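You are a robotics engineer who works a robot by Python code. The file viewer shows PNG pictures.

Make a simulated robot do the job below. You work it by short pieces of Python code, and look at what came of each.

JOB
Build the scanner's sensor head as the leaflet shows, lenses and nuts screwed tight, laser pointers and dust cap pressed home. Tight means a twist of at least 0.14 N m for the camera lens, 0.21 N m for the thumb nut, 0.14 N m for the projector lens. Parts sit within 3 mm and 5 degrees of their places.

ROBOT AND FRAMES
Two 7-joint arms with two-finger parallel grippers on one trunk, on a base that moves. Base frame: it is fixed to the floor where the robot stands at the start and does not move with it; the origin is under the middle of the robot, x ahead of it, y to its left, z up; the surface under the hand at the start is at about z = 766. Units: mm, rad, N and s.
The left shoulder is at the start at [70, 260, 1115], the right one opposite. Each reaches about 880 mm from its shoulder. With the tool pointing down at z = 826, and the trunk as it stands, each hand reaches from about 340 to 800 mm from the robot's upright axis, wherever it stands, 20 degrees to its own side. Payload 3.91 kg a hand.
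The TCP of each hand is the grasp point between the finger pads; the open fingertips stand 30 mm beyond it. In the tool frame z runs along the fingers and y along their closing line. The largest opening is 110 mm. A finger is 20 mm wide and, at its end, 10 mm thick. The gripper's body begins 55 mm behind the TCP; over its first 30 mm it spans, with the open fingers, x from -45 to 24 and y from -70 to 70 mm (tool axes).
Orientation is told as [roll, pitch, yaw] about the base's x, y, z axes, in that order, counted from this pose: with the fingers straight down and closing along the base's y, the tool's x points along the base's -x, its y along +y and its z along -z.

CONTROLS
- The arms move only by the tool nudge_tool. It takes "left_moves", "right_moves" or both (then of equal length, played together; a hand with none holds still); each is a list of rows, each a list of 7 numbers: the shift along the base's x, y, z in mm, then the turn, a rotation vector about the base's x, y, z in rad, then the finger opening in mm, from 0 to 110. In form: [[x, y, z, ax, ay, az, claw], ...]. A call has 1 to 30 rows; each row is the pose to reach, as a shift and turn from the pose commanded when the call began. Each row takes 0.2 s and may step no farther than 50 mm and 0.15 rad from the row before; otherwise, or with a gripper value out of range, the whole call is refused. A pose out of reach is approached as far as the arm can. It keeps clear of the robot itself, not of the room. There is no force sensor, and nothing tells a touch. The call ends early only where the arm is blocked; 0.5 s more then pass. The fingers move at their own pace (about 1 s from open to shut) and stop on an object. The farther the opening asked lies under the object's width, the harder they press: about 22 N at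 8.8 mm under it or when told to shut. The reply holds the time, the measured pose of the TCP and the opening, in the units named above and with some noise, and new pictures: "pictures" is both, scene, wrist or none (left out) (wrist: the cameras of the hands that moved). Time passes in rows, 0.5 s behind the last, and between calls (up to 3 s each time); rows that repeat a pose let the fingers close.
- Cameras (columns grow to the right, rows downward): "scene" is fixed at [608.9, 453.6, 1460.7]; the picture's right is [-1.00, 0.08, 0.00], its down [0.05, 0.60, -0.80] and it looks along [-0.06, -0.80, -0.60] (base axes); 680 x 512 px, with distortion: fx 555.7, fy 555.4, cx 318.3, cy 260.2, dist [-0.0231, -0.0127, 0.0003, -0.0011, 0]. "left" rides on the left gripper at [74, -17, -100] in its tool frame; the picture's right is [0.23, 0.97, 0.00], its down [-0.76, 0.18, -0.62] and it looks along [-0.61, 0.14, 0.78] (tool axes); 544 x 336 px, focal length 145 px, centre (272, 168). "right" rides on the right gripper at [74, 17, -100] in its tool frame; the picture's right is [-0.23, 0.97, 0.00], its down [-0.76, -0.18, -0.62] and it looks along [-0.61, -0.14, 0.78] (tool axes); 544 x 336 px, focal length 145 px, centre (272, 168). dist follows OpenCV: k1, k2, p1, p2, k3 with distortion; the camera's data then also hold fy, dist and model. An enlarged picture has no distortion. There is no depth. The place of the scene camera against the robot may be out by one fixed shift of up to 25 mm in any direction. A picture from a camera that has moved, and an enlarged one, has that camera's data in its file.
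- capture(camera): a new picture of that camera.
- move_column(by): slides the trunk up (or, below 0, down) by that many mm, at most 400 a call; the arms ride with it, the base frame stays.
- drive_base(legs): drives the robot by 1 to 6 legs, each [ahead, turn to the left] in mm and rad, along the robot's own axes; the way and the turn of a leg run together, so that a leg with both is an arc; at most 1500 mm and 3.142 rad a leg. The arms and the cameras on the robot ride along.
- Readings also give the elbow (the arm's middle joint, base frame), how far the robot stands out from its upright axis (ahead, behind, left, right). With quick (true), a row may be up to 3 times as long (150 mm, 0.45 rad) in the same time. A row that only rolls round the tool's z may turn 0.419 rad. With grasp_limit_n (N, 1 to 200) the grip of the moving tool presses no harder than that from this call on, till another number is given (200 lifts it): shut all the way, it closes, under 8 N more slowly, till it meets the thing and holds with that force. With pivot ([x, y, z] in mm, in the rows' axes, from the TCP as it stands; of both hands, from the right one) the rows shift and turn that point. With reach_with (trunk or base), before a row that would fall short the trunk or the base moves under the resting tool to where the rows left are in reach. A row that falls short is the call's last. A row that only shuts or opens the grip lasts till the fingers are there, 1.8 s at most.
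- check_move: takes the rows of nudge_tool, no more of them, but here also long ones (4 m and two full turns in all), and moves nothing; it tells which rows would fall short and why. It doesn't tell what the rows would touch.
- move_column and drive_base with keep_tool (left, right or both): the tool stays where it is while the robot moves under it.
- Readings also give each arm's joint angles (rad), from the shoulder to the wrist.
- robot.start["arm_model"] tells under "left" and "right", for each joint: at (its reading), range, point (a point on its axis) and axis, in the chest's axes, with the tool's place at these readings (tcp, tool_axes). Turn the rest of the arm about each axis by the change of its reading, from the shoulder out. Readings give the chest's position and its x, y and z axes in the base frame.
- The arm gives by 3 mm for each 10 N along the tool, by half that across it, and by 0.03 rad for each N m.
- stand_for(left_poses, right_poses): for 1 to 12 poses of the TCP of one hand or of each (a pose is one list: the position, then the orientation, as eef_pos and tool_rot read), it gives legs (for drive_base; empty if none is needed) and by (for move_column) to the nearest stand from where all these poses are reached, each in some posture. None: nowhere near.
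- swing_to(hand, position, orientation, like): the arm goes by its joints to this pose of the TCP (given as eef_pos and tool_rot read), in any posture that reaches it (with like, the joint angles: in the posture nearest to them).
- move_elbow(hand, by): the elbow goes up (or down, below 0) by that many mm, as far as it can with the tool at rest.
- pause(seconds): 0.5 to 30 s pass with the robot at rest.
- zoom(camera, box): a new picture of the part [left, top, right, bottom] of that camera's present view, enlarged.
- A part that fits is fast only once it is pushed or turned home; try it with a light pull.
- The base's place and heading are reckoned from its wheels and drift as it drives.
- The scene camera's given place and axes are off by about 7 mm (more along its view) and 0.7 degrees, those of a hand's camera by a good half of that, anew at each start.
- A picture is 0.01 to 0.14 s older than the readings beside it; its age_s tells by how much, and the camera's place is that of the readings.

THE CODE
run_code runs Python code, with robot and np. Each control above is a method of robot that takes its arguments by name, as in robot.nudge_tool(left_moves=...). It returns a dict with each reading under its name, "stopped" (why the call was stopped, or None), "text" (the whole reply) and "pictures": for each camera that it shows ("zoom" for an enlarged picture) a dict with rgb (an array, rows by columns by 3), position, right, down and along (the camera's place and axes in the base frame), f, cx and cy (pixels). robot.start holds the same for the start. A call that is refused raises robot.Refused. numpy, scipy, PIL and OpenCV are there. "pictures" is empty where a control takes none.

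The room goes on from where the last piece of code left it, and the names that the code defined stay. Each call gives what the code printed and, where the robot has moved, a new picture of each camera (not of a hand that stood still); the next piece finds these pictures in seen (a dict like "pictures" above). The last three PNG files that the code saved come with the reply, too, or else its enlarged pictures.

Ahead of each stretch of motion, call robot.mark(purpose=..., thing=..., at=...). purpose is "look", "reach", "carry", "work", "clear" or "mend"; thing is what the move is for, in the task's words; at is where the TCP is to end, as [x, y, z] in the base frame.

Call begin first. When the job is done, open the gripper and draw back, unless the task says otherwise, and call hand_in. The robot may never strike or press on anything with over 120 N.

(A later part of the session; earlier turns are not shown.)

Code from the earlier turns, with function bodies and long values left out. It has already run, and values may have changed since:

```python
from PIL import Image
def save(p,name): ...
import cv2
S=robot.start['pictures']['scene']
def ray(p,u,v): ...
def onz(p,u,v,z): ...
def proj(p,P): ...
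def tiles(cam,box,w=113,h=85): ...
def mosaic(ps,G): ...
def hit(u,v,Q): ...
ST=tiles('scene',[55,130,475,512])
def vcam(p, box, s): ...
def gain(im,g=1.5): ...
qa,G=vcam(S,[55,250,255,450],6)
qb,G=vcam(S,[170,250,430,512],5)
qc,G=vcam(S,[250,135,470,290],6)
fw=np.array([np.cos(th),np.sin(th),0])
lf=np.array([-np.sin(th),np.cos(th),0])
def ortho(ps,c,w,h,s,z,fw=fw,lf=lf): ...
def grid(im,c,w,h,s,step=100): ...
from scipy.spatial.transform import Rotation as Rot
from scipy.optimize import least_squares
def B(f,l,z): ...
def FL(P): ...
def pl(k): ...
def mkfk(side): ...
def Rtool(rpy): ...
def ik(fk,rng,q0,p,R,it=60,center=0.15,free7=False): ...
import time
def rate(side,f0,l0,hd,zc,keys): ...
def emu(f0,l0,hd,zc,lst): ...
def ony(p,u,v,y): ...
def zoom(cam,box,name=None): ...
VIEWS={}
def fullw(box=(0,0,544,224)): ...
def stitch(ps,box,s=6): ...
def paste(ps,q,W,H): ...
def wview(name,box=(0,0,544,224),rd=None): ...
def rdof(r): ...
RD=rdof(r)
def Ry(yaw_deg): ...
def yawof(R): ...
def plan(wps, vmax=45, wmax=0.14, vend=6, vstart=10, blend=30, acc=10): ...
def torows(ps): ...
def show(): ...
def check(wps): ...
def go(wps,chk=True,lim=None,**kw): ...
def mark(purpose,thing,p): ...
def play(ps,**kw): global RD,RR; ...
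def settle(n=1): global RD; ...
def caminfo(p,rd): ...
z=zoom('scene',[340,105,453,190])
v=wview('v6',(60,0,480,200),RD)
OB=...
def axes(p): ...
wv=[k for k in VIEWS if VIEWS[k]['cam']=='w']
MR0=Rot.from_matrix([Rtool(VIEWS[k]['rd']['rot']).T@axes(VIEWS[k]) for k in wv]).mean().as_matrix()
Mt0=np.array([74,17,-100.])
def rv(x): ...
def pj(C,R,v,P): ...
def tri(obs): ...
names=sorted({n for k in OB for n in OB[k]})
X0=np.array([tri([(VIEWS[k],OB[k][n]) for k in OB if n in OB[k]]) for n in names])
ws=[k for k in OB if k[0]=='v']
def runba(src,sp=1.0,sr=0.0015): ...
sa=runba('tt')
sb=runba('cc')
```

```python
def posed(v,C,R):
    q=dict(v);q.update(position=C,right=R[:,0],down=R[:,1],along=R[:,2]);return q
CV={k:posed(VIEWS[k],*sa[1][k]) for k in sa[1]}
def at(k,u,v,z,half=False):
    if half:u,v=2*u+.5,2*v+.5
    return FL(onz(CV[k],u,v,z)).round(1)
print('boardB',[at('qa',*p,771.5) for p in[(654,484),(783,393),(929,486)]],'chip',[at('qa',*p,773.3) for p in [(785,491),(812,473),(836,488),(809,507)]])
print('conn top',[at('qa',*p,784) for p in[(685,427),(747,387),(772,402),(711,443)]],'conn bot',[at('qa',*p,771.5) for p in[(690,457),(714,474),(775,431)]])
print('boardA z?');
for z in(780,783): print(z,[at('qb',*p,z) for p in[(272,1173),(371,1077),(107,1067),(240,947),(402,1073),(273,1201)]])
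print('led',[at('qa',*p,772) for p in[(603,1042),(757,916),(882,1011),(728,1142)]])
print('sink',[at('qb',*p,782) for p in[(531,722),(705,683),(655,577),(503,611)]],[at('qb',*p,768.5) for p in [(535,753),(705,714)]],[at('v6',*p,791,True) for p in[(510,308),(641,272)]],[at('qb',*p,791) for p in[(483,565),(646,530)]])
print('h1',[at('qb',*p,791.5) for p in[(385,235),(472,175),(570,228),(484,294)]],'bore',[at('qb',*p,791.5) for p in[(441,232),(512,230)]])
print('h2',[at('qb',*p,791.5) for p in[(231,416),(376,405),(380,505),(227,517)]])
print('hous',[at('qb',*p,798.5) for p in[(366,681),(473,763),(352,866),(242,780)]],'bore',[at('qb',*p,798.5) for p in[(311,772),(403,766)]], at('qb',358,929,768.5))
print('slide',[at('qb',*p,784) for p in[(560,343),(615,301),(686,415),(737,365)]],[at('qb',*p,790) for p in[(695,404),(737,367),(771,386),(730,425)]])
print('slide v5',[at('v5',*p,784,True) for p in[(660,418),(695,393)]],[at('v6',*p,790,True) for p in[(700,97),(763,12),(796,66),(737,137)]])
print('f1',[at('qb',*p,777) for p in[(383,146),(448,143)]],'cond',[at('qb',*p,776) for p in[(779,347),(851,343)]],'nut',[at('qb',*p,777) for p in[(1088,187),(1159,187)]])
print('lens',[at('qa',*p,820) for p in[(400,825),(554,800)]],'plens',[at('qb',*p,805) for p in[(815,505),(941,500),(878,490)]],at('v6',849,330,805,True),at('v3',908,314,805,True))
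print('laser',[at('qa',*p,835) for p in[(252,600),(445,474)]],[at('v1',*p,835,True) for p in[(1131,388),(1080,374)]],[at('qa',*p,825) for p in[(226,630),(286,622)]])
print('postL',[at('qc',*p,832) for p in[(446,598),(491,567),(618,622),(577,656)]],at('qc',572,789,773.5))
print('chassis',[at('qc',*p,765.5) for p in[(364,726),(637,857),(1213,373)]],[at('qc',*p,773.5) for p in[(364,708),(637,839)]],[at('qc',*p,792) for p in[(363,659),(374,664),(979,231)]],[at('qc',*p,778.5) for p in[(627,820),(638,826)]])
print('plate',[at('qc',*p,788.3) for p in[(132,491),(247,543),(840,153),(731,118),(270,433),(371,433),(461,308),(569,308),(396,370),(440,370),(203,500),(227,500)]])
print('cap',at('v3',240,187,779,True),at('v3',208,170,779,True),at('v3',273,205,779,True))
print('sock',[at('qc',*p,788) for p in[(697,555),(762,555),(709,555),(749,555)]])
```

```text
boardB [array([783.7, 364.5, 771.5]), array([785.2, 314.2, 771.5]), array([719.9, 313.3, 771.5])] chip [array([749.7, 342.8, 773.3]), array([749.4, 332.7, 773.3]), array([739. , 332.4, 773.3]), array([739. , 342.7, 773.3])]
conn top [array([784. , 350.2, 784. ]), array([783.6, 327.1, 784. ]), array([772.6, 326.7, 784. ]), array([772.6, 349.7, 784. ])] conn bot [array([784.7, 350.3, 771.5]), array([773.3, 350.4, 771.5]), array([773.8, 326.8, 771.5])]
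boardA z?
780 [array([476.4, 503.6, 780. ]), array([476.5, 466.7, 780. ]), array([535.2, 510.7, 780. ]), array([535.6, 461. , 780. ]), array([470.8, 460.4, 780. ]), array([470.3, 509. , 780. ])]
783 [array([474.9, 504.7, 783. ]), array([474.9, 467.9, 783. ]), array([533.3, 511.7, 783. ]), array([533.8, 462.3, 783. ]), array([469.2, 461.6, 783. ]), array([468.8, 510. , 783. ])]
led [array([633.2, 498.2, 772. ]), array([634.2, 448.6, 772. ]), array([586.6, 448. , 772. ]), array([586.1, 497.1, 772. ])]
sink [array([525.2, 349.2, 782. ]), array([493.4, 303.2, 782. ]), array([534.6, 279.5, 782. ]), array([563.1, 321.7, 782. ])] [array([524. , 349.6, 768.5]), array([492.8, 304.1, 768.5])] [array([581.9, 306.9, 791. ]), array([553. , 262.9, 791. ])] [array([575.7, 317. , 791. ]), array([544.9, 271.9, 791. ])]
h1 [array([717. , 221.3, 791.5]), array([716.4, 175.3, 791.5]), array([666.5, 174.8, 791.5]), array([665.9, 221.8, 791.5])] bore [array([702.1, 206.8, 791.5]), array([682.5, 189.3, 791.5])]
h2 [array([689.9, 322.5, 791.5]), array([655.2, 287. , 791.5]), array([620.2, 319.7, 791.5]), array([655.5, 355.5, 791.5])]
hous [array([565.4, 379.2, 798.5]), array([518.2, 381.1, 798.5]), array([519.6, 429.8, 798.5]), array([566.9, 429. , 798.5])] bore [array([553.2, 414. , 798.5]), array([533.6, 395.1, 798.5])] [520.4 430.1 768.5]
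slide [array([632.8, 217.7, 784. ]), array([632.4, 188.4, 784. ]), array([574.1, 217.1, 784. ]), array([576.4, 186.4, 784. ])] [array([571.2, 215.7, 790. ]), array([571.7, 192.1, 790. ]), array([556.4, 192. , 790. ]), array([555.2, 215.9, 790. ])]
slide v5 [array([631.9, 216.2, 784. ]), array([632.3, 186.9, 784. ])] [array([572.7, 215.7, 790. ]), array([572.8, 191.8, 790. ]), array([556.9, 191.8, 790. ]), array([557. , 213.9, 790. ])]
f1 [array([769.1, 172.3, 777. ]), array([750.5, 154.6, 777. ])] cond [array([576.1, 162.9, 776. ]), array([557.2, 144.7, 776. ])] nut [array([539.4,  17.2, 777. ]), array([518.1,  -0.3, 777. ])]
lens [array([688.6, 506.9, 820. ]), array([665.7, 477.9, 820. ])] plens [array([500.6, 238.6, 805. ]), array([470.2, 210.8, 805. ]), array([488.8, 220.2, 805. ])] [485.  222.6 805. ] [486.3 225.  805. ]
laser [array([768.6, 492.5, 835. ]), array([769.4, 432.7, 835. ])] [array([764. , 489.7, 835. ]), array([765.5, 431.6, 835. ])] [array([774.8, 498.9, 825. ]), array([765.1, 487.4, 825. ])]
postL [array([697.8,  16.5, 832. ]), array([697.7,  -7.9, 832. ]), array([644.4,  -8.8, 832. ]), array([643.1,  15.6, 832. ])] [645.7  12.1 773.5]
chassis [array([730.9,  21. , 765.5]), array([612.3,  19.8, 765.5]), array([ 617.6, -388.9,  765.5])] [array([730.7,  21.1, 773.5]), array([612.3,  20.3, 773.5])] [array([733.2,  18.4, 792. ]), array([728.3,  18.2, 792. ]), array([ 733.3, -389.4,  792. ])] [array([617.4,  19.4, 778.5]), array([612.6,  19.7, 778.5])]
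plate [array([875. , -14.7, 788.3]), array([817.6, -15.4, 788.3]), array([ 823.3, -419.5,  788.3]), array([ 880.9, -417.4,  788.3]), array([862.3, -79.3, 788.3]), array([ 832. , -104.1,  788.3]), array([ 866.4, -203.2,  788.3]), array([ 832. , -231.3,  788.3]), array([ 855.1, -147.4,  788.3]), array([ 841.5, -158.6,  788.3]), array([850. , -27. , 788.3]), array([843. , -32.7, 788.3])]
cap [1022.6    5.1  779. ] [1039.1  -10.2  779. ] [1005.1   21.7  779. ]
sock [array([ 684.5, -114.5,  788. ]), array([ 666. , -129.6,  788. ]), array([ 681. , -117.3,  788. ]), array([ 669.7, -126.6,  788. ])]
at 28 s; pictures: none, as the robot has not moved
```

```python
lib=r'''
from scipy.ndimage import map_coordinates
TF=np.array([fw,lf,[0,0,1.]]).T   # table frame -> base
P={};P0={};SG={}
def par(n,v,s): P[n]=float(v);P0[n]=float(v);SG[n]=float(s)
def pars(pre,sg=1.5,**kw):
    for k,v in kw.items(): par(pre+'.'+k,v,sg)
SH={};INST={}
class NS:
    def __init__(s,pre,Q): s.pre=pre;s.Q=Q
    def __getattr__(s,k): return s.Q[s.pre+'.'+k]
def prims(shape,Q=None): return SH[shape](NS(shape,Q or P))
K6=['x','y','z','a','b','c']
def inst(name,shape,f,l,z,yaw,frame='t',sxy=4,sz=2,st=1e-4,sy=0.06,roll=0,pitch=0):
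    INST[name]=dict(shape=shape,frame=frame)
    for k,v,s in zip(K6,[f,l,z,roll,pitch,np.deg2rad(yaw)],[sxy,sxy,sz,st,st,sy]): par(name+':'+k,v,s)
def g6(n,Q=None): Q=Q or P; return np.array([Q[n+':'+k] for k in K6])
def rod(w):
    a=np.sqrt(w[0]**2+w[1]**2+w[2]**2);K=np.array([[0,-w[2],w[1]],[w[2],0,-w[0]],[-w[1],w[0],0]])
    return np.eye(3)+K+K@K/2 if a<1e-5 else np.eye(3)+np.sin(a)/a*K+(1-np.cos(a))/a**2*K@K
def toolpose(vn,Q=None):
    v=VIEWS[vn];tn=v.get('tool',vn);d=g6('T'+tn,Q);w=VIEWS[tn]
    return rod(d[3:])@w['Rt'],w['pt']+d[:3]
def campose(vn,Q=None):
    v=VIEWS[vn]
    if v['cam']=='s': d=g6('S',Q);return S['position']+d[:3],rod(d[3:])@SAX
    Rt,pt=toolpose(vn,Q);m=g6('M',Q);return pt+Rt@(Mt0+m[:3]),Rt@rod(m[3:])@MR0
SAX=axes(S)
HF=np.diag([-1.,1,-1])  # hand frame (x away from the camera, y, z up) -> tool
def ipose(n,vn=None,Q=None):
    d=g6(n,Q);R=rod([d[3],d[4],0])@rod([0,0,d[5]]);fr=INST[n]['frame']
    if fr=='t': return TF@R,TF@d[:3]
    if fr=='h':
        Rt,pt=toolpose(vn,Q);return Rt@HF@R,pt+Rt@HF@d[:3]
    Rp,tp=ipose(fr,vn,Q);return Rp@R,tp+Rp@d[:3]
def ideps(n,vn):
    fr=INST[n]['frame'];d=[n+':'+k for k in K6]
    if fr=='h': d+=['T'+VIEWS[vn].get('tool',vn)+':'+k for k in K6]
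    elif fr!='t': d+=ideps(fr,vn)
    return d
def vdeps(vn):
    if VIEWS[vn]['cam']=='s': return ['S:'+k for k in K6]
    return ['M:'+k for k in K6]+['T'+VIEWS[vn].get('tool',vn)+':'+k for k in K6]
def regview(vn,insts,tool=None,rd=None):
    v=VIEWS[vn];v['insts']=list(insts)
    if tool: v['tool']=tool
    elif v['cam']=='w':
        Ra=Rtool(v['rd']['rot']);Rb=axes(v)@MR0.T
        v['Rt']=Rot.from_matrix([Ra,Rb]).mean().as_matrix();v['pt']=(v['rd']['pos']+v['position']-Rb@Mt0)/2
        for k,s in zip(K6,[.5,.5,.5,.001,.001,.001]): par('T'+vn+':'+k,0,s)
    v['im']=cv2.GaussianBlur(np.sqrt(v['rgb'].astype(np.float32)+4)*16,(0,0),0.9)
def samples(pr,cl,scale):
    # list of (prim index, kind, a, b) ; cl camera in local frame ; scale px per mm
    out=[]
    for i,p in enumerate(pr):
        fl_=p[-1]
        def nn(L,lo=2,hi=14): return int(np.clip(L*scale/14,lo,hi))
        if p[0]=='box':
            d=[p[2]-p[1],p[4]-p[3],p[6]-p[5]]
            for e in range(12):
                ax=e//4;s1=(e%4)//2;s2=e%2
                ty='v' if ax==2 else ('t' if s2 else 'b')
                if ty not in fl_ or d[ax]*scale<9: continue
                n=nn(d[ax])
                for t in (np.arange(n)+.8)/(n+.6): out.append((i,0,e,t))
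        elif p[0] in('cyl','hole'):
            n=nn(6.28*p[3],10,24)
            for ty,e in(('t',1),('b',0)):
                if ty in fl_:
                    for t in np.arange(n)*2*np.pi/n+.1: out.append((i,1,e,t))
            if 'v' in fl_:
                dx,dy=cl[0]-p[1],cl[1]-p[2];D_=np.hypot(dx,dy)
                if D_>1.3*p[3]:
                    n=nn(p[5]-p[4])
                    for sg in(-1,1):
                        for t in (np.arange(n)+.8)/(n+.6): out.append((i,2,np.arctan2(dy,dx)+sg*np.arccos(p[3]/D_),t))
    return out
def lpts(pr,sm,dt=0):
    X=np.zeros((len(sm),3))
    for j,(i,k,a,t) in enumerate(sm):
        p=pr[i];t=t+dt
        if k==0:
            ax=a//4;s1=(a%4)//2;s2=a%2
            if ax==0: X[j]=p[1]+t*(p[2]-p[1]),p[3+s1],p[5+s2]
            elif ax==1: X[j]=p[1+s1],p[3]+t*(p[4]-p[3]),p[5+s2]
            else: X[j]=p[1+s1],p[3+s2],p[5]+t*(p[6]-p[5])
        elif k==1: X[j]=p[1]+p[3]*np.cos(t),p[2]+p[3]*np.sin(t),p[4+a]
        else: X[j]=p[1]+p[3]*np.cos(a),p[2]+p[3]*np.sin(a),p[4]+t*(p[5]-p[4])
    return X
def hits(pr,X,c,m):
    D_=c-X;h=np.zeros(len(X),bool);D_=np.where(np.abs(D_)<1e-9,1e-9,D_)
    for p in pr:
        if p[0]=='box' and 'n' not in p[-1]:
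            lo=np.array(p[1:7:2])+m;hi=np.array(p[2:7:2])-m
            a=(lo-X)/D_;b=(hi-X)/D_;t0=np.minimum(a,b).max(1);t1=np.maximum(a,b).min(1)
            h|=(t1>np.maximum(t0,0))&(t0<1)
        elif p[0]=='cyl' and 'n' not in p[-1]:
            x=X[:,:2]-[p[1],p[2]];A_=(D_[:,:2]**2).sum(1);b=(x*D_[:,:2]).sum(1);dd=b*b-A_*((x*x).sum(1)-(p[3]-m)**2)
            sq=np.sqrt(np.maximum(dd,0));za=(p[4]+m-X[:,2])/D_[:,2];zb=(p[5]-m-X[:,2])/D_[:,2]
            t0=np.maximum((-b-sq)/A_,np.minimum(za,zb));t1=np.minimum((-b+sq)/A_,np.maximum(za,zb))
            h|=(dd>0)&(t1>np.maximum(t0,0))&(t0<1)
    return h
def gprims(w):
    o=[('box',-24,24,-70,70,-130,-55,''),('box',-46,-24,-25,25,-110,-57,''),('cyl',0,0,42,-200,-100,'')]
    for s in(-1,1):
        a=sorted([s*w/2,s*(w/2+10)]);b=sorted([s*w/2,s*(w/2+16)])
        o+=[('box',-11,11,a[0],a[1],0,30,''),('box',-12.5,12.5,b[0],b[1],-56,5,'')]
    return o
def visible(vn,n):
    v=VIEWS[vn];C,Rc=campose(vn);R,t=ipose(n,vn);pr=prims(INST[n]['shape']);cl=R.T@(C-t)
    sm=samples(pr,cl,v['f']/np.linalg.norm(cl))
    if not sm: return None
    L=lpts(pr,sm);X=L@R.T+t;uv=pj(C,Rc,v,X);h,w=v['rgb'].shape[:2]
    ok=(((X-C)@Rc)[:,2]>10)&(uv[:,0]>6)&(uv[:,0]<w-7)&(uv[:,1]>6)&(uv[:,1]<h-7)
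    if ok.sum()<3: return None
    ok&=~hits(pr,L,cl,0.12)
    for m in v['insts']:
        if m!=n:
            R2,t2=ipose(m,vn);ok&=~hits(prims(INST[m]['shape']),(X-t2)@R2,R2.T@(C-t2),0.6)
    if v['cam']=='w' or 'tool' in v:
        Rt,pt=toolpose(vn);ok&=~hits(gprims(VIEWS[v.get('tool',vn)]['rd']['w']),(X-pt)@Rt,Rt.T@(C-pt),-0.3 if INST[n]['frame']=='h' else -1.0)
    if ok.sum()<3: return None
    sm=[s for s,o in zip(sm,ok) if o];tg=pj(C,Rc,v,lpts(pr,sm,1e-3)@R.T+t)-uv[ok];tg/=np.linalg.norm(tg,axis=1)[:,None]+1e-12
    return sm,uv[ok],tg
def measure(vn,n,r):
    o=visible(vn,n)
    if o is None: return None
    sm,uv,tg=o;nm=np.c_[-tg[:,1],tg[:,0]];im=VIEWS[vn]['im'];d=np.arange(-r-1.5,r+1.6,.5)
    Q=uv[:,None,None]+nm[:,None,None]*d[None,:,None,None]+tg[:,None,None]*np.array([-2,-1,0,1,2.])[None,None,:,None]
    I=np.stack([map_coordinates(im[...,c],[Q[...,1],Q[...,0]],order=1,mode='nearest').mean(-1) for c in range(3)],-1)
    g=np.linalg.norm(I[:,2:]-I[:,:-2],axis=-1);d=d[1:-1]
    pk=np.zeros_like(g,bool);pk[:,1:-1]=(g[:,1:-1]>=g[:,2:])&(g[:,1:-1]>g[:,:-2])
    sc=np.minimum(g,18)**.7*pk*np.exp(-d**2/(2*(.6*r)**2));k=np.clip(sc.argmax(1),1,len(d)-2);j=np.arange(len(k))
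    a,b,c=g[j,k-1],g[j,k],g[j,k+1];off=d[k]+.5*np.clip(.5*(a-c)/(a-2*b+c-1e-9),-1,1)
    ok=(sc.max(1)>0)&(b>2.2)
    if ok.sum()<3: return None
    return dict(vn=vn,n=n,sm=[s for s,o in zip(sm,ok) if o],m=(uv+nm*off[:,None])[ok],nm=nm[ok],w=np.clip(b[ok]/8,.35,1))
MEAS={};CLICK=[]
def solve(meas,free,c=1.2,iters=3,clicks=(),sig=1.0):
    free=[k for k in P if free(k) and SG[k]>2e-4];ix={k:i for i,k in enumerate(free)}
    for it in range(iters):
        H=np.diag([1/SG[k]**2 for k in free]);gv=np.array([(P[k]-P0[k])/SG[k]**2 for k in free]);allr=[]
        for o in list(meas)+list(clicks):
            vn,n=o['vn'],o['n'];v=VIEWS[vn];sh=INST[n]['shape']
            getL=(lambda Q: o['L'](NS(sh,Q))) if 'L' in o else (lambda Q: lpts(prims(sh,Q),o['sm']))
            L=getL(P)
            def f(Q,L):
                R,t=ipose(n,vn,Q);return ((pj(*campose(vn,Q),v,L@R.T+t)-o['m'])*o['nm']).sum(1)
            r=f(P,L);o['r']=r;allr.append(r)
            dp=[k for k in dict.fromkeys(vdeps(vn)+ideps(n,vn)) if k in ix];ds=[k for k in free if k.startswith(sh+'.')]
            if not dp+ds: continue
            J=np.zeros((len(r),len(dp)+len(ds)))
            for j,k in enumerate(dp+ds):
                e=1e-5;P[k]+=e;J[:,j]=(f(P,L if j<len(dp) else getL(P))-r)/e;P[k]-=e
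            w=o['w']**2/sig**2/(1+(r/(c if 'L' not in o else 5))**2);ii=[ix[k] for k in dp+ds]
            H[np.ix_(ii,ii)]+=J.T@(J*w[:,None]);gv[ii]+=J.T@(w*r)
        dx=-np.linalg.solve(H,gv)
        for k in free: P[k]+=dx[ix[k]]
    global COV;COV=dict(zip(free,np.sqrt(np.diag(np.linalg.inv(H)))))
    return np.median(np.abs(np.concatenate(allr)))
def fit(views,free,rs=(8,5,3,3),only=None,iters=2,clicks=(),sig=1.5):
    for r in rs:
        ms=[]
        for vn in views:
            for n in VIEWS[vn]['insts']:
                if only and n not in only: continue
                o=measure(vn,n,r)
                if o: ms.append(o);MEAS[vn,n]=o
        e=solve(ms,free,c=max(r/3,.8),iters=iters,clicks=clicks,sig=sig)
    print('fit: n',sum(len(o['w']) for o in ms),'median px',round(e,2))
def overlay(vn,box=None,s=1,only=None,g=1.0):
    v=VIEWS[vn];h,w=v['rgb'].shape[:2];box=[int(b) for b in(box or (0,0,w,h))]
    box=[max(box[0],0),max(box[1],0),min(box[2],w),min(box[3],h)]
    im=cv2.resize(gain(v['rgb'][box[1]:box[3],box[0]:box[2]],g),None,fx=s,fy=s,interpolation=cv2.INTER_CUBIC if s>1 else cv2.INTER_AREA)
    for n in v['insts']:
        if only is not None and n not in only: continue
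        o=visible(vn,n)
        if o is None: continue
        for u,t in zip((o[1]-box[:2]+.5)*s-.5,o[2]):
            a=((u-2*t)*16).astype(int);b=((u+2*t)*16).astype(int);cv2.line(im,tuple(map(int,a)),tuple(map(int,b)),(255,0,255),1,cv2.LINE_AA,4)
    return im
def rep(*ns):
    for n in ns:
        if n in INST: d=g6(n);print(n,d[:3].round(2),'tilt',np.rad2deg(d[3:5]).round(2),'yaw',round(np.rad2deg(d[5]),2))
        else: print(n,{k.split('.')[1]:round(P[k],2) for k in P if k.startswith(n+'.')})
'''
open('lib.py','w').write(lib);exec(lib)
for k,v,s in zip(K6,sa[0].x[:6],[30,30,30,.03,.03,.03]): par('S:'+k,v,s)
for k,v,s in zip(K6,[-3.9,1.4,0,.0017,-.0018,.0015],[3,3,3,.007,.007,.007]): par('M:'+k,v,s)
# shapes: origin on the optical axis, z=0 at the underside, +x to the back
pars('tray',a=188.6,b=218.8);SH['tray']=lambda s:[('box',-s.a,s.a,-s.b,s.b,-3,0,'t')]
pars('ptray',a=59.5,b=230.5);SH['ptray']=lambda s:[('box',-s.a,s.a,-s.b,s.b,-3,0,'t')]
pars('board',u0=-24.6,u1=40.5,w=24.8,h=3,hu=-18.4,hv=18.4,hr=3.6,c0=28.5,c1=39.5,cw=11.8,ch=15.5,k=5.2,kh=4.8)
SH['board']=lambda s:[('box',s.u0,s.u1,-s.w,s.w,0,s.h,'t'),('hole',s.hu,s.hv,s.hr,0,s.h,'t'),('hole',s.hu,-s.hv,s.hr,0,s.h,'t'),('box',s.c0,s.c1,-s.cw,s.cw,s.h,s.ch,'tvb'),('box',-s.k,s.k,-s.k,s.k,s.h,s.kh,'t')]
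pars('led',u0=-24.3,u1=23.5,w=24.7,h=3.5,hv=18.4,hr=3.5,dr=6,dh=5.5);par('led.hu',-18.4,.3)
SH['led']=lambda s:[('box',s.u0,s.u1,-s.w,s.w,0,s.h,'t'),('hole',s.hu,s.hv,s.hr,0,s.h,'t'),('hole',s.hu,-s.hv,s.hr,0,s.h,'t'),('cyl',0,0,s.dr,s.h,s.dh,'')]
pars('sink',u0=-25.5,u1=25,w=27.8,h=13.5,hv=18.4,hr=3.5,f1=42,fh=22.5,ft=2.6,fw=26.5);par('sink.hu',-18.4,.01)
SH['sink']=lambda s:[('box',s.u0,s.u1,-s.w,s.w,0,s.h,'tvb'),('hole',s.hu,s.hv,s.hr,0,s.h,'t'),('hole',s.hu,-s.hv,s.hr,0,s.h,'t')]+[('box',s.u1,s.f1,k*s.fw/3-s.ft/2,k*s.fw/3+s.ft/2,0,s.fh,'t' if abs(k)==3 else '') for k in range(-3,4)]
pars('holder',u0=-24.2,u1=23,w=24.8,h=23,hu=-18.4,hv=18.4,hr=3.6,r=13.3)
SH['holder']=lambda s:[('box',s.u0,s.u1,-s.w,s.w,0,s.h,'tvb'),('hole',s.hu,s.hv,s.hr,0,s.h,'t'),('hole',s.hu,-s.hv,s.hr,0,s.h,'t'),('hole',0,0,s.r,0,s.h,'t')]
pars('hous',u0=-24,u1=23.5,w=24.7,h=30,r=13.5)
SH['hous']=lambda s:[('box',s.u0,s.u1,-s.w,s.w,0,s.h,'tvb'),('hole',0,0,s.r,0,s.h,'t')]
pars('filt',r=12.8,h=8.5,ri=10.3);SH['filt']=lambda s:[('cyl',0,0,s.r,0,s.h,'tvb'),('hole',0,0,s.ri,0,s.h,'t')]
pars('cond',r=13,h=7.5,ri=10.5);SH['cond']=lambda s:[('cyl',0,0,s.r,0,s.h,'tvb'),('hole',0,0,s.ri,0,s.h,'t')]
pars('nut',r=13.6,h=11,ri=4.2);SH['nut']=lambda s:[('cyl',0,0,s.r,0,s.h,'tvb'),('hole',0,0,s.ri,0,s.h,'t')]
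pars('lens',r=18.5,h=56.5,ri=14,b0=41,b1=45,rb=18.7);SH['lens']=lambda s:[('cyl',0,0,s.r,6,s.h-3,'v'),('hole',0,0,s.ri,0,s.h,'t'),('cyl',0,0,s.rb,s.b0,s.b1,'tbn')]
pars('plens',r=20.5,h=38,ri=16,b0=22.5,b1=26.5,rb=20.7);SH['plens']=lambda s:[('cyl',0,0,s.r,0,s.h-3,'v'),('hole',0,0,s.ri,0,s.h,'t'),('cyl',0,0,s.rb,s.b0,s.b1,'tbn')]
pars('laser',r=7.3,h=70,b=56,rt=4);SH['laser']=lambda s:[('cyl',0,0,s.r,14,s.b,'vt'),('cyl',0,0,s.r,s.b,s.h-4,'v'),('hole',0,0,s.rt,0,s.h,'t')]
pars('plate',a=28.8,b=202,h=5,s=187.3,sr=4.8,la=63.8,lr=9,c=124.6,cr=19.7,pr=22)
SH['plate']=lambda s:[('box',-s.a,s.a,-s.b,s.b,0,s.h,'t'),('hole',0,0,s.pr,0,s.h,'t')]+[('hole',0,k*v,r,0,s.h,'t') for k in(-1,1) for v,r in((s.s,s.sr),(s.la,s.lr),(s.c,s.cr))]
pars('slide',w=14.8,u1=58,h=4,k0=-17,kw=12,kz0=-3,kz1=10)
SH['slide']=lambda s:[('box',0,s.u1,-s.w,s.w,0,s.h,'t'),('box',s.k0,0,-s.kw,s.kw,s.kz0,s.kz1,'tv')]
pars('cap',r=23.5,h=13);SH['cap']=lambda s:[('cyl',0,0,s.r,0,s.h,'tvb')]
pars('ch',u0=-59,u1=59,b=205,wt=5,wh=18.5,lh=5,pa=27,pb=12,s=187.3,ph=58.5,sr=3.8,sh=80.5,la=63.7,lr=12,li=7.4,lz=14.5,c=124.6,hu=-18.2,hv=18.4,pr=2.7,p1=14.3,p2=30,t=8)
SH['ch']=lambda s:([('box',s.u0,s.u1,-s.b,s.b,-s.t,0,'b'),('box',s.u1-s.wt,s.u1,-s.b,s.b,0,s.wh,'t'),('box',s.u0,s.u0+s.wt,-s.b,s.b,0,s.lh,'t')]
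  +[p for k in(-1,1) for p in[('box',-s.pa,s.pa,k*s.s-s.pb,k*s.s+s.pb,0,s.ph,'tv'),('cyl',0,k*s.s,s.sr,s.ph,s.sh-1,'v'),('cyl',0,k*s.la,s.lr,0,s.lz,'tvb'),('hole',0,k*s.la,s.li,0,s.lz,'t')]]
  +[('cyl',s.hu,c+k*s.hv,s.pr,0,(h-1),'v') for c,h in((s.c,s.p1),(0,s.p2),(-s.c,s.p1)) for k in(-1,1)])
ZT=768.3
inst('tray','tray',629,323,ZT,0.72);inst('ptray','ptray',846.5,-215,767.8,1.0)
inst('ch','ch',676.3,-186,773.5,0.88)
inst('bB','board',744.3,338.8,ZT,0.8);inst('bA','board',494,485.5,779,0)
inst('led','led',610.4,473.6,ZT,0.8);inst('sink','sink',528.9,313.4,ZT,-33.6)
inst('h1','holder',692,197.2,ZT,-90);inst('h2','holder',654.8,321.8,ZT,136)
inst('hous','hous',542.6,404.8,ZT,178.5)
inst('f1','filt',760.6,163.3,ZT,0,sy=1e-4);inst('f2','filt',730.7,432.8,ZT,0,sy=1e-4);inst('cond','cond',566.5,153.9,ZT,0,sy=1e-4)
inst('n1','nut',465.6,36.9,765.5,0,sy=1e-4);inst('n2','nut',529,7.5,765.5,0,sy=1e-4)
inst('le1','lens',676.9,492.6,ZT,0,sy=1e-4);inst('le2','lens',677.8,408.3,ZT,0,sy=1e-4);inst('pl','plens',486,223.5,ZT,0,sy=1e-4)
inst('la1','laser',765.5,491.5,ZT,0,sy=1e-4);inst('la2','laser',766.5,432.5,ZT,0,sy=1e-4)
inst('plate','plate',849.3,-216.8,783.3,1.0);inst('slide','slide',574,202.5,780,0.5);inst('cap','cap',1022,5.5,765.5,0,sy=1e-4)
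ALL0=list(INST)
onT=['bB','led','sink','h1','h2','hous','f1','f2','cond','le1','le2','pl','la1','la2']
for k in ['v1','v2','v3','v4','v5','v6']: regview(k,[n for n in ALL0 if n!='cap' or k in('v2','v3')])
# fresh scene mosaics from the stored 6x tiles, blended
def svcam(ps,box,s=6):
    q=dict(position=S['position'],right=S['right'],down=S['down'],along=S['along'],f=S['f']*s,cx=(S['cx']-box[0])*s,cy=(S['cy']-box[1])*s,cam='s')
    q['rgb']=paste(ps,q,int((box[2]-box[0])*s),int((box[3]-box[1])*s));return q
VIEWS['s0']=svcam([dict(p,cx=p['cx']-.5,cy=p['cy']-.5) for p in ST],[55,140,470,512]);regview('s0',[n for n in ALL0 if n!='cap'])
print([ (round(p['f'],1)) for p in ST[:3]])
V0=['s0','v1','v2','v3','v4','v5','v6']
t0=time.time()
fit(V0,lambda k:k[0] in 'T' or k[:2]=='S:',rs=(6,4),only=['tray','ptray','plate','h1','h2','bB','led','f1','ch'])
fit(V0,lambda k:':' in k,rs=(8,6,4))
fit(V0,lambda k:True,rs=(6,4,3,3));print(time.time()-t0)
rep(*ALL0);rep(*SH);print(g6('M'),g6('S'))
Image.fromarray(overlay('s0',[0,650,1500,2232],0.9,g=1.4)).save('o1.png');Image.fromarray(overlay('s0',[1100,0,2490,1400],0.9,g=1.3)).save('o2.png')
```

```text
[3301.9, 3312.1, 3309.5]
fit: n 3605 median px 0.94
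fit: n 6085 median px 0.7
fit: n 6149 median px 0.27
29.016129970550537
tray [628.93 323.71 767.65] tilt [0. 0.] yaw 0.85
ptray [ 847.13 -213.45  767.58] tilt [0. 0.] yaw 0.84
ch [ 676.55 -185.9   772.22] tilt [0. 0.] yaw 0.83
bB [744.44 339.42 767.92] tilt [0. 0.] yaw 1.3
bA [492.41 487.36 780.02] tilt [0. 0.] yaw 0.83
led [610.67 474.31 768.4 ] tilt [0. 0.] yaw 0.62
sink [528.82 313.71 768.25] tilt [0. 0.] yaw -33.77
h1 [692.63 198.43 768.23] tilt [0. 0.] yaw -89.78
h2 [655.65 321.74 768.22] tilt [0. 0.] yaw 135.83
hous [542.33 405.56 768.46] tilt [0. 0.] yaw 177.65
f1 [760.73 163.74 768.23] tilt [0. 0.] yaw 0.0
f2 [729.62 435.2  768.24] tilt [0. 0.] yaw 0.0
cond [565.84 154.82 768.33] tilt [0. 0.] yaw 0.0
n1 [465.25  32.75 766.41] tilt [0. 0.] yaw 0.0
n2 [529.5    6.99 766.26] tilt [0. 0.] yaw 0.0
le1 [676.84 494.31 769.  ] tilt [0. 0.] yaw 0.0
le2 [677.83 409.4  769.19] tilt [0. 0.] yaw 0.0
pl [485.62 224.31 769.64] tilt [0. 0.] yaw 0.0
la1 [766.6 495.8 767.7] tilt [0. 0.] yaw 0.0
la2 [767.33 435.85 767.73] tilt [0. 0.] yaw 0.0
plate [ 849.51 -215.92  783.23] tilt [0. 0.] yaw 0.84
slide [573.72 202.83 779.48] tilt [0. 0.] yaw 0.89
cap [1025.15    7.95  764.35] tilt [0. 0.] yaw 0.0
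tray [628.93 323.71 767.65] tilt [0. 0.] yaw 0.85
ptray [ 847.13 -213.45  767.58] tilt [0. 0.] yaw 0.84
board {'u0': np.float64(-24.6), 'u1': np.float64(41.35), 'w': np.float64(24.9), 'h': np.float64(2.96), 'hu': np.float64(-18.08), 'hv': np.float64(18.5), 'hr': np.float64(3.37), 'c0': np.float64(28.62), 'c1': np.float64(39.44), 'cw': np.float64(11.93), 'ch': np.float64(15.79), 'k': np.float64(5.59), 'kh': np.float64(4.92)}
led [610.67 474.31 768.4 ] tilt [0. 0.] yaw 0.62
sink [528.82 313.71 768.25] tilt [0. 0.] yaw -33.77
holder {'u0': np.float64(-23.93), 'u1': np.float64(23.83), 'w': np.float64(24.87), 'h': np.float64(22.67), 'hu': np.float64(-17.54), 'hv': np.float64(18.51), 'hr': np.float64(3.26), 'r': np.float64(13.41)}
hous [542.33 405.56 768.46] tilt [0. 0.] yaw 177.65
filt {'r': np.float64(13.0), 'h': np.float64(8.75), 'ri': np.float64(10.08)}
cond [565.84 154.82 768.33] tilt [0. 0.] yaw 0.0
nut {'r': np.float64(13.72), 'h': np.float64(9.89), 'ri': np.float64(4.16)}
lens {'r': np.float64(17.87), 'h': np.float64(56.33), 'ri': np.float64(14.46), 'b0': np.float64(40.9), 'b1': np.float64(46.16), 'rb': np.float64(18.19)}
plens {'r': np.float64(20.36), 'h': np.float64(37.03), 'ri': np.float64(16.8), 'b0': np.float64(25.34), 'b1': np.float64(25.38), 'rb': np.float64(20.62)}
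laser {'r': np.float64(6.87), 'h': np.float64(69.59), 'b': np.float64(55.75), 'rt': np.float64(3.97)}
plate [ 849.51 -215.92  783.23] tilt [0. 0.] yaw 0.84
slide [573.72 202.83 779.48] tilt [0. 0.] yaw 0.89
cap [1025.15    7.95  764.35] tilt [0. 0.] yaw 0.0
ch [ 676.55 -185.9   772.22] tilt [0. 0.] yaw 0.83
[-3.30207825  1.30961275  0.41232038  0.00048792 -0.00435376  0.00164717] [-8.16833382  2.11137268  7.78157857 -0.00102506  0.0011784  -0.00207388]
at 28 s; pictures: o1.png, o2.png
```

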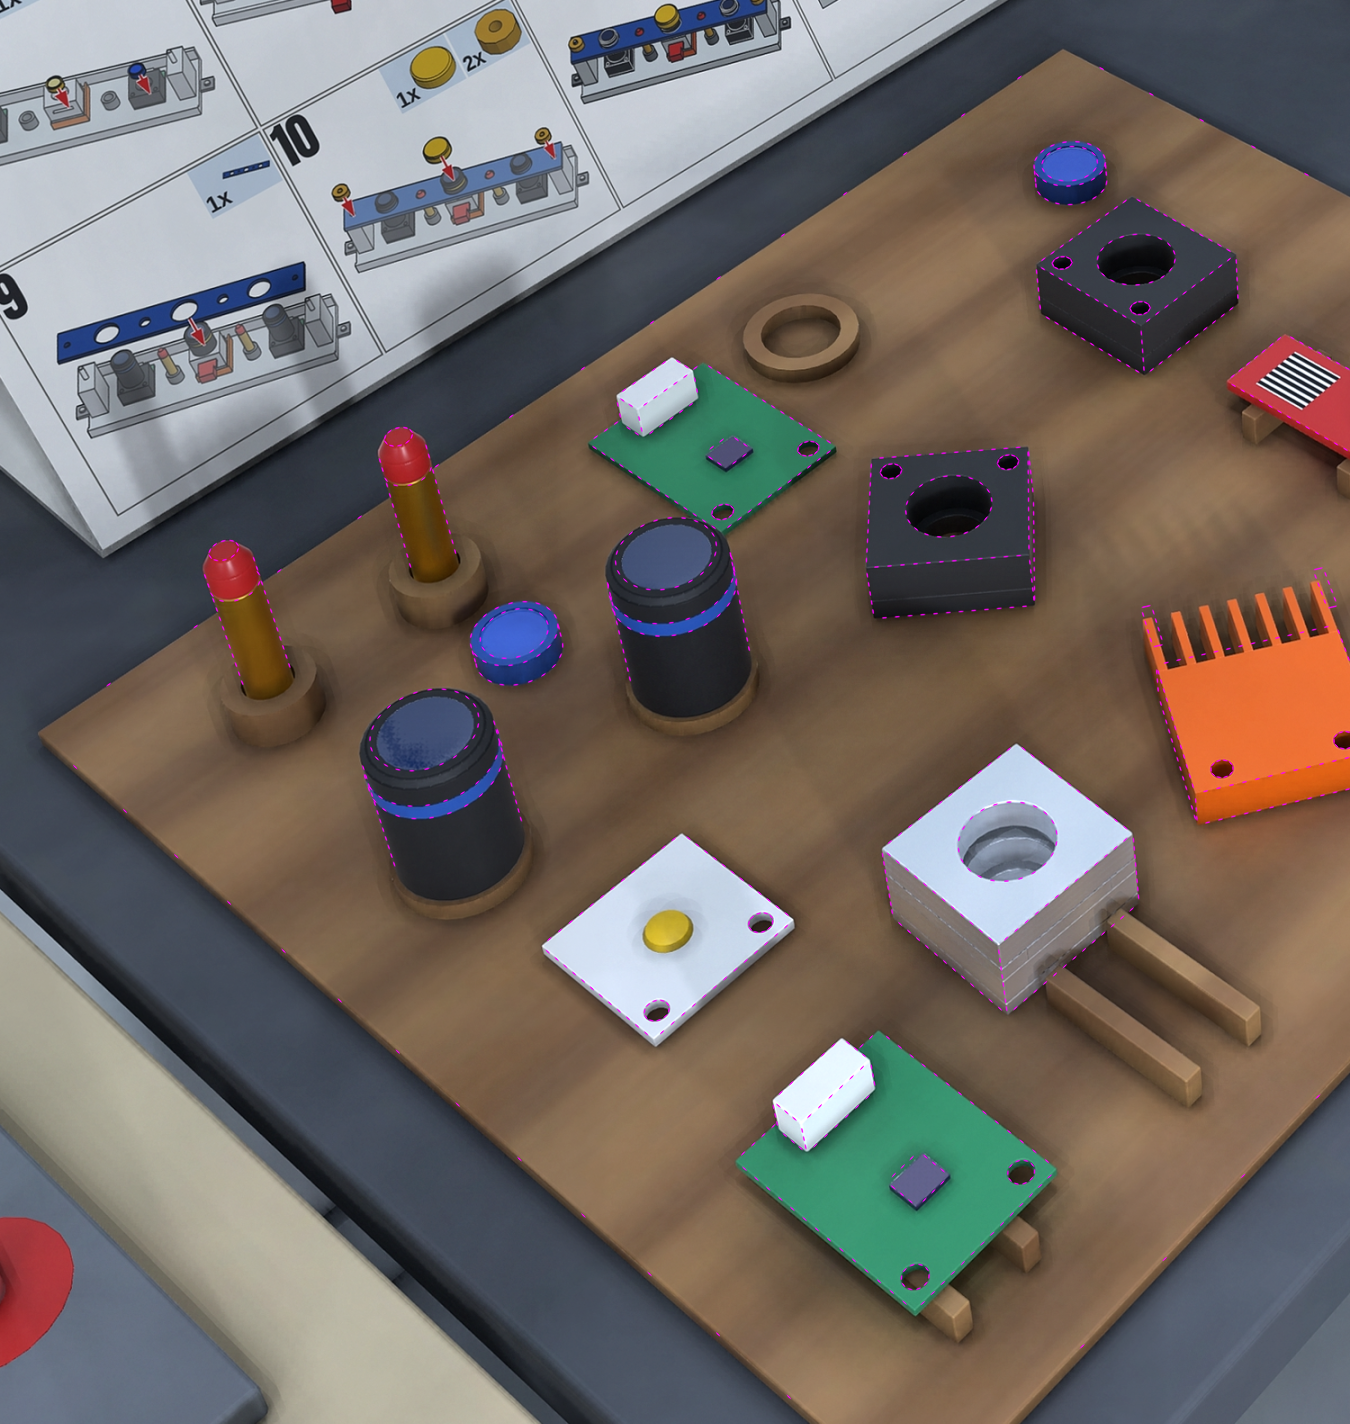

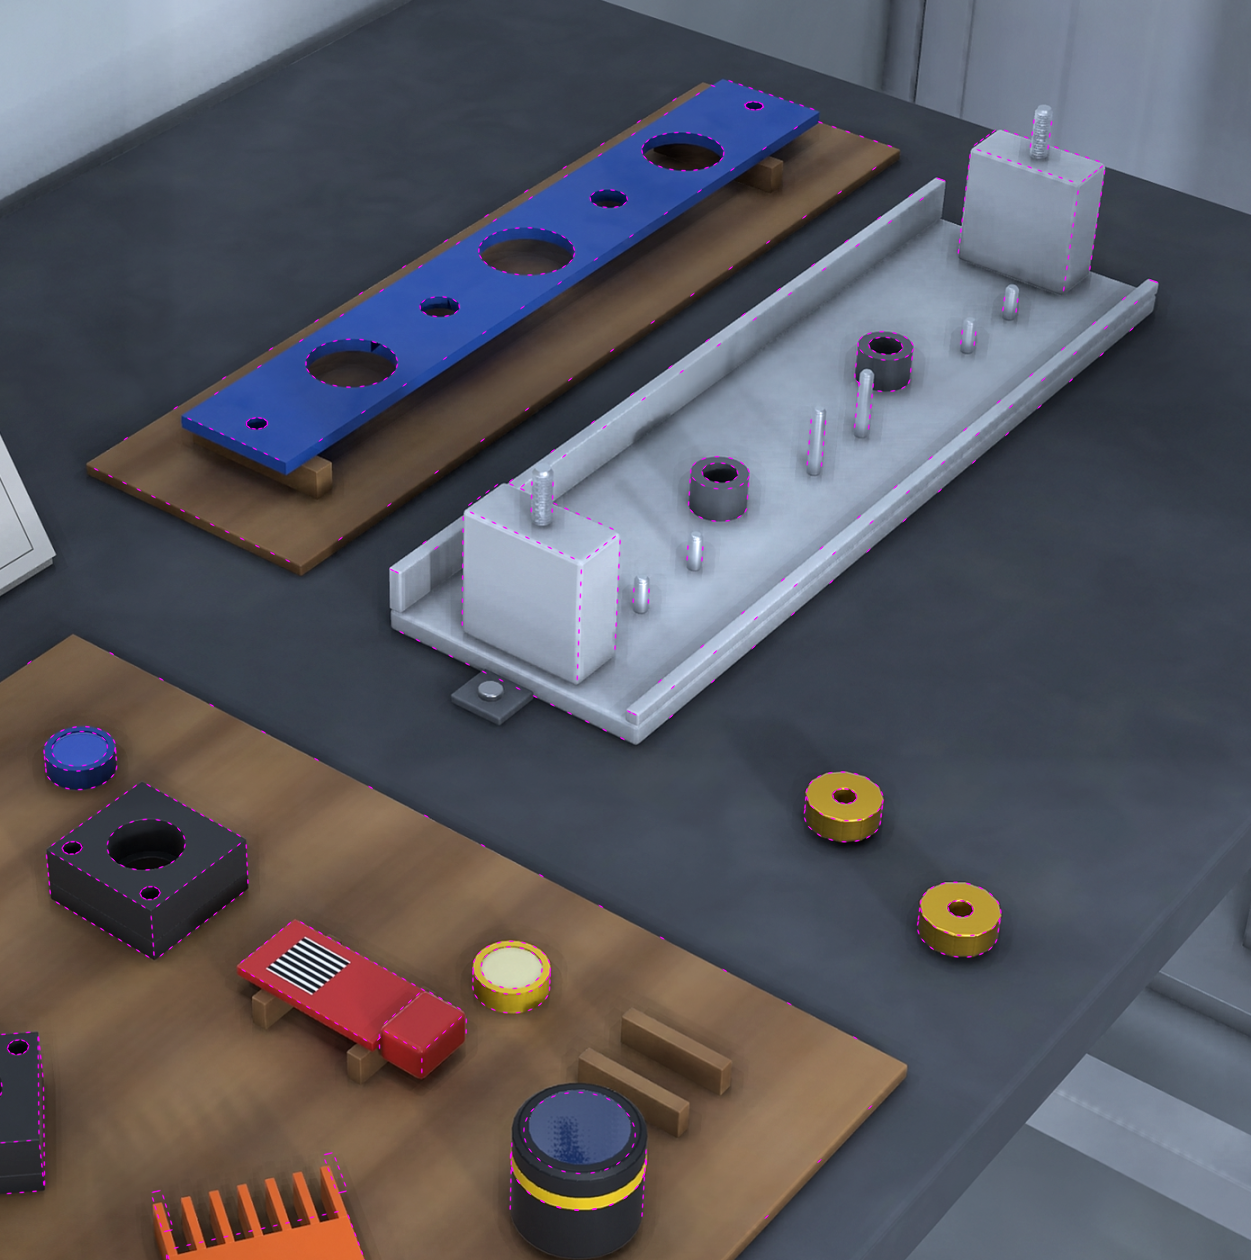

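```python
def reps(*ns):
    for n in ns: print(n,' '.join('%s=%.2f'%(k.split('.')[1],P[k]) for k in P if k.startswith(n+'.')))
def rep(*ns):
    for n in ns: d=g6(n);print(n,d[:3].round(2),'tilt',np.rad2deg(d[3:5]).round(2),'yaw',round(np.rad2deg(d[5]),2))
pars('sink',fh=14,f1=45,fw=26,ft=3);pars('plens',b0=22,b1=26.5)
par('pl:z',768.1,.3)
fit(V0,lambda k:k.split('.')[0].split(':')[0] in('sink','plens','pl'),rs=(10,6,4,3),only=['sink','pl'])
fit(V0,lambda k:True,rs=(3,3))
reps(*SH);rep('sink','pl','ch');print(g6('M').round(4));print({k:round(COV['M:'+k],4) for k in K6})
for k in V0[1:]: print(k,g6('T'+k)[:3].round(2),(g6('T'+k)[3:]*1e3).round(1),'reading-true',(VIEWS[k]['rd']['pos']-toolpose(k)[1]).round(2))
Image.fromarray(overlay('v6',[700,350,2000,1200],0.9,g=1.2)).save('o1.png');Image.fromarray(overlay('v4',[400,200,2450,1100],0.7)).save('o2.png')
```

```text
fit: n 494 median px 0.25
fit: n 6186 median px 0.26
tray a=190.13 b=220.07
ptray a=60.02 b=230.28
board u0=-24.71 u1=41.24 w=24.90 h=2.86 hu=-18.19 hv=18.50 hr=3.38 c0=28.50 c1=39.33 cw=11.93 ch=15.69 k=5.68 kh=4.84
led u0=-24.90 u1=23.21 w=25.03 h=3.43 hv=18.51 hr=3.28 dr=6.00 dh=5.50 hu=-18.36
sink u0=-24.98 u1=25.95 w=28.03 h=13.91 hv=18.50 hr=3.19 f1=44.97 fh=13.87 ft=3.08 fw=26.52 hu=-18.40
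holder u0=-23.93 u1=23.83 w=24.87 h=22.68 hu=-17.54 hv=18.52 hr=3.26 r=13.41
hous u0=-24.01 u1=23.86 w=24.87 h=30.52 r=13.52
filt r=13.00 h=8.69 ri=9.98
cond r=12.97 h=8.56 ri=10.21
nut r=13.73 h=9.89 ri=4.17
lens r=17.83 h=56.35 ri=14.49 b0=40.77 b1=46.05 rb=18.14
plens r=20.35 h=38.07 ri=16.92 b0=26.30 b1=26.36 rb=20.60
laser r=6.87 h=69.47 b=55.63 rt=3.97
plate a=29.13 b=202.25 h=4.85 s=187.10 sr=4.36 la=64.03 lr=8.69 c=125.10 cr=19.75 pr=21.89
slide w=14.98 u1=58.78 h=4.44 k0=-17.59 kw=11.56 kz0=-3.00 kz1=9.12
cap r=23.87 h=11.35
ch u0=-60.08 u1=60.00 b=205.11 wt=6.00 wh=19.53 lh=5.45 pa=27.77 pb=12.11 s=187.02 ph=57.87 sr=3.94 sh=80.50 la=64.03 lr=11.95 li=7.21 lz=15.94 c=125.00 hu=-17.52 hv=18.51 pr=2.96 p1=14.30 p2=30.00 t=8.59
sink [528.76 313.68 767.92] tilt [0. 0.] yaw -33.79
pl [485.56 224.3  768.27] tilt [0. 0.] yaw 0.0
ch [ 676.52 -185.97  771.88] tilt [0. 0.] yaw 0.83
[-3.3607  1.3513  0.7135  0.0005 -0.0042  0.0016]
{'x': np.float64(0.2993), 'y': np.float64(0.2774), 'z': np.float64(0.5572), 'a': np.float64(0.0005), 'b': np.float64(0.0005), 'c': np.float64(0.0014)}
v1 [-0.07  0.05 -0.69] [-0.3  0.1 -0.9] reading-true [-0.64 -0.55  0.53]
v2 [ 0.11 -0.38 -0.15] [ 0.5 -0.1 -0.5] reading-true [ 0.22  1.2  -0.3 ]
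v3 [-0.27  0.17  0.08] [0.3 0.5 0.4] reading-true [ 0.29 -0.16 -0.1 ]
v4 [-0.26  0.19  0.84] [0.8 0.1 0.1] reading-true [ 0.19  0.95 -1.44]
v5 [ 0.56 -0.25 -0.27] [ 0.4 -0.2  0.4] reading-true [ 0.03 -0.07 -0.62]
v6 [-0.33  0.02  0.17] [-0.7 -0.1  0.5] reading-true [ 0.14 -0.03  0.2 ]
at 28 s; pictures: o1.png, o2.png
```

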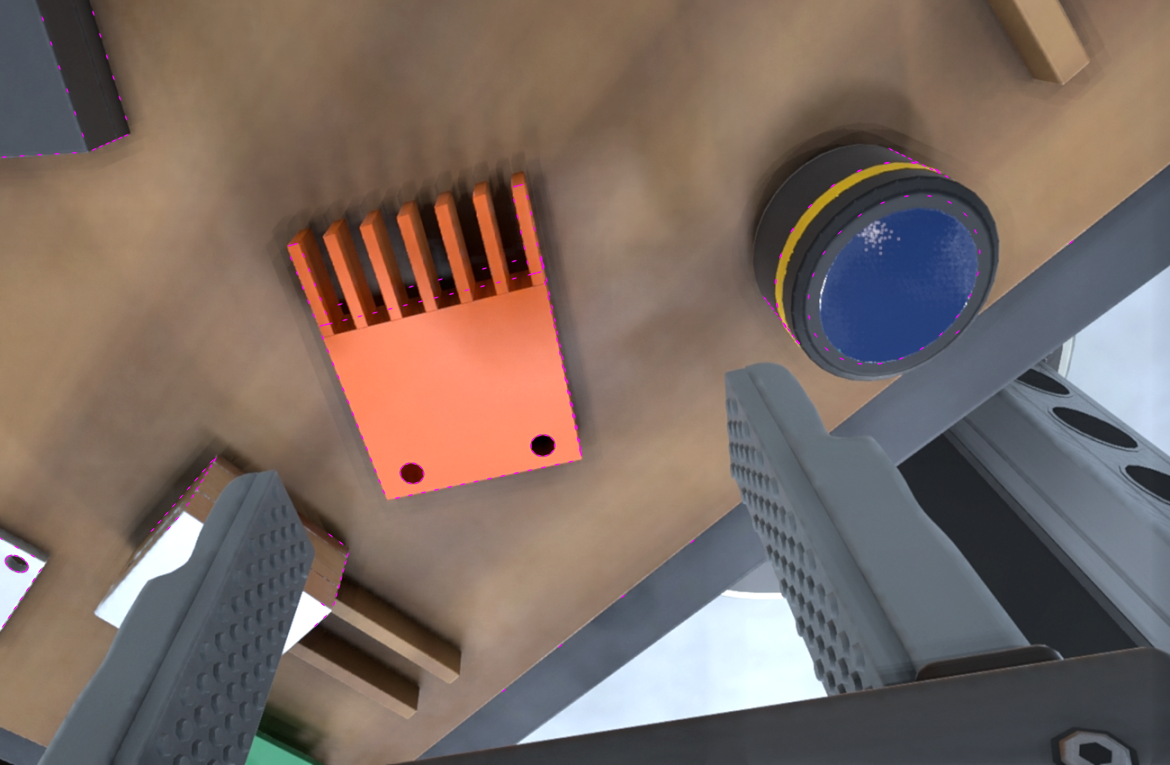

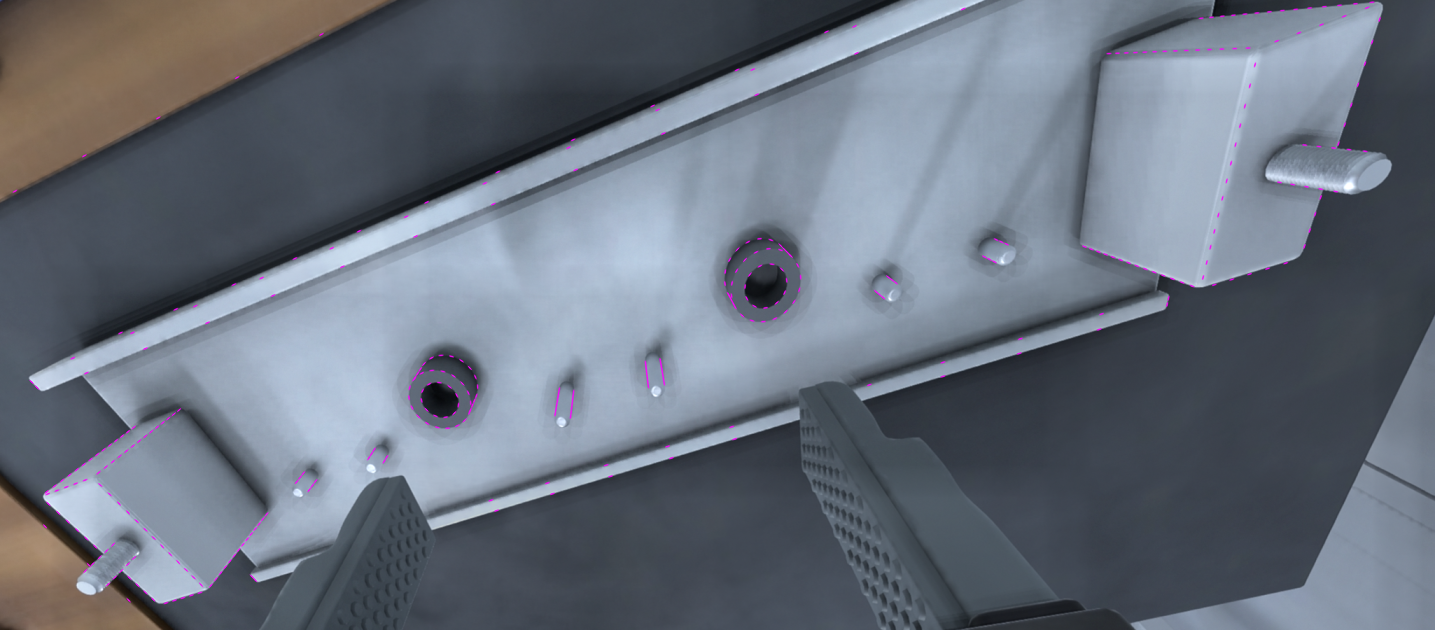

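```python
def reorig(shape,du,keys):
    for k in keys: P[shape+'.'+k]+=du
    for n in INST:
        if INST[n]['shape']==shape:
            c=P[n+':c'];P[n+':x']-=du*np.cos(c);P[n+':y']-=du*np.sin(c)
reorig('board',-17.5-P['board.hu'],['u0','u1','hu','c0','c1'])
reorig('led',-17.5-P['led.hu'],['u0','u1','hu'])
reorig('sink',0.9,['u0','u1','hu','f1']);P['sink.u1']=24
P['plens.b0']=21.3;P['plens.b1']=26.3
SH['board']=lambda s:[('box',s.u0,s.u1,-s.w,s.w,0,s.h,'t'),('hole',s.hu,s.hv,s.hr,0,s.h,'t'),('hole',s.hu,-s.hv,s.hr,0,s.h,'t'),('box',s.c0,s.c1,-s.cw,s.cw,s.h,s.ch,'tvb'),('box',-s.k,s.k,-s.k,s.k,s.h,s.kh,'t')]
for k in P:
    if '.' in k: P0[k]=P[k];SG[k]=0.4
for s_ in('board','led','sink'): par(s_+'.hu',-17.5,1e-4)
for n in onT:
    if n not in('la1','la2'): P0[n+':z']=768.0;SG[n+':z']=0.15
fit(V0,lambda k:True,rs=(4,3,3))
reps('board','led','sink','holder','hous','plens','filt','cond','ch');rep('sink','bA','bB','led','ch','tray');print(g6('M').round(4))
def camT():
    m=g6('M');return Mt0+m[:3],rod(m[3:])@MR0
def crop(vn,c,hw,s,g=1.0):
    v=VIEWS[vn];x0=int(c[0]-hw[0]);y0=int(c[1]-hw[1])
    im=cv2.getRectSubPix(v['rgb'],(2*hw[0],2*hw[1]),(x0+hw[0]-.5,y0+hw[1]-.5))
    return cv2.resize(gain(im,g),None,fx=s,fy=s,interpolation=cv2.INTER_CUBIC),(x0,y0)
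VIEWS['s4']['tool']='v4'
def drawfing(vn,s=2.5,hw=(110,110)):
    out=[];v=VIEWS[vn];w=v['rd']['w'];Rt,pt=toolpose(vn);C,Rc=campose(vn)
    for sg in(-1,1):
        f=lambda X:pj(C,Rc,v,np.array(X,float)@Rt.T+pt)
        im,o=crop(vn,f([0,sg*(w/2+3),22]),hw,s,1.3)
        for y in(w/2,w/2+10):
            uv=(f([[-10,sg*y,5],[-10,sg*y,30],[10,sg*y,30],[10,sg*y,5]])-o+.5)*s-.5
            cv2.polylines(im,[(uv*16).astype(np.int32)],False,(255,0,255) if y==w/2 else (0,255,0),1,cv2.LINE_AA,4)
        out.append(im)
    return np.hstack(out)
Image.fromarray(np.vstack([drawfing('v6',2.5,(130,100)),drawfing('s4',5,(65,50))])).save('o1.png')
```

```text
fit: n 6195 median px 0.27
board u0=-24.02 u1=41.94 w=24.89 h=2.67 hu=-17.50 hv=18.50 hr=3.37 c0=29.20 c1=40.01 cw=11.93 ch=15.53 k=5.74 kh=4.53
led u0=-24.04 u1=24.07 w=25.02 h=3.56 hv=18.51 hr=3.28 dr=6.00 dh=5.50 hu=-17.50
sink u0=-24.09 u1=24.08 w=28.02 h=13.85 hv=18.49 hr=3.19 f1=45.86 fh=13.87 ft=3.07 fw=26.51 hu=-17.50
holder u0=-23.93 u1=23.83 w=24.87 h=22.63 hu=-17.53 hv=18.51 hr=3.25 r=13.41
hous u0=-24.00 u1=23.85 w=24.86 h=30.57 r=13.52
plens r=20.35 h=38.24 ri=16.92 b0=21.22 b1=26.48 rb=20.57
filt r=13.00 h=8.67 ri=9.97
cond r=12.97 h=8.56 ri=10.21
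ch u0=-60.08 u1=60.00 b=205.12 wt=6.00 wh=19.58 lh=5.49 pa=27.70 pb=12.32 s=187.05 ph=57.64 sr=3.95 sh=80.50 la=64.02 lr=11.95 li=7.21 lz=15.99 c=124.99 hu=-17.52 hv=18.51 pr=2.96 p1=14.30 p2=30.00 t=8.55
sink [528.05 314.15 767.95] tilt [0. 0.] yaw -33.79
bA [491.82 487.28 779.9 ] tilt [0. 0.] yaw 0.84
bB [743.8  339.33 767.9 ] tilt [0. 0.] yaw 1.3
led [609.8  474.23 768.02] tilt [0. 0.] yaw 0.61
ch [ 676.49 -185.99  771.86] tilt [0. 0.] yaw 0.83
tray [628.92 323.64 767.29] tilt [0. 0.] yaw 0.85
[-3.4007  1.3604  0.7349  0.0005 -0.004   0.0017]
at 28 s; pictures: o1.png
```

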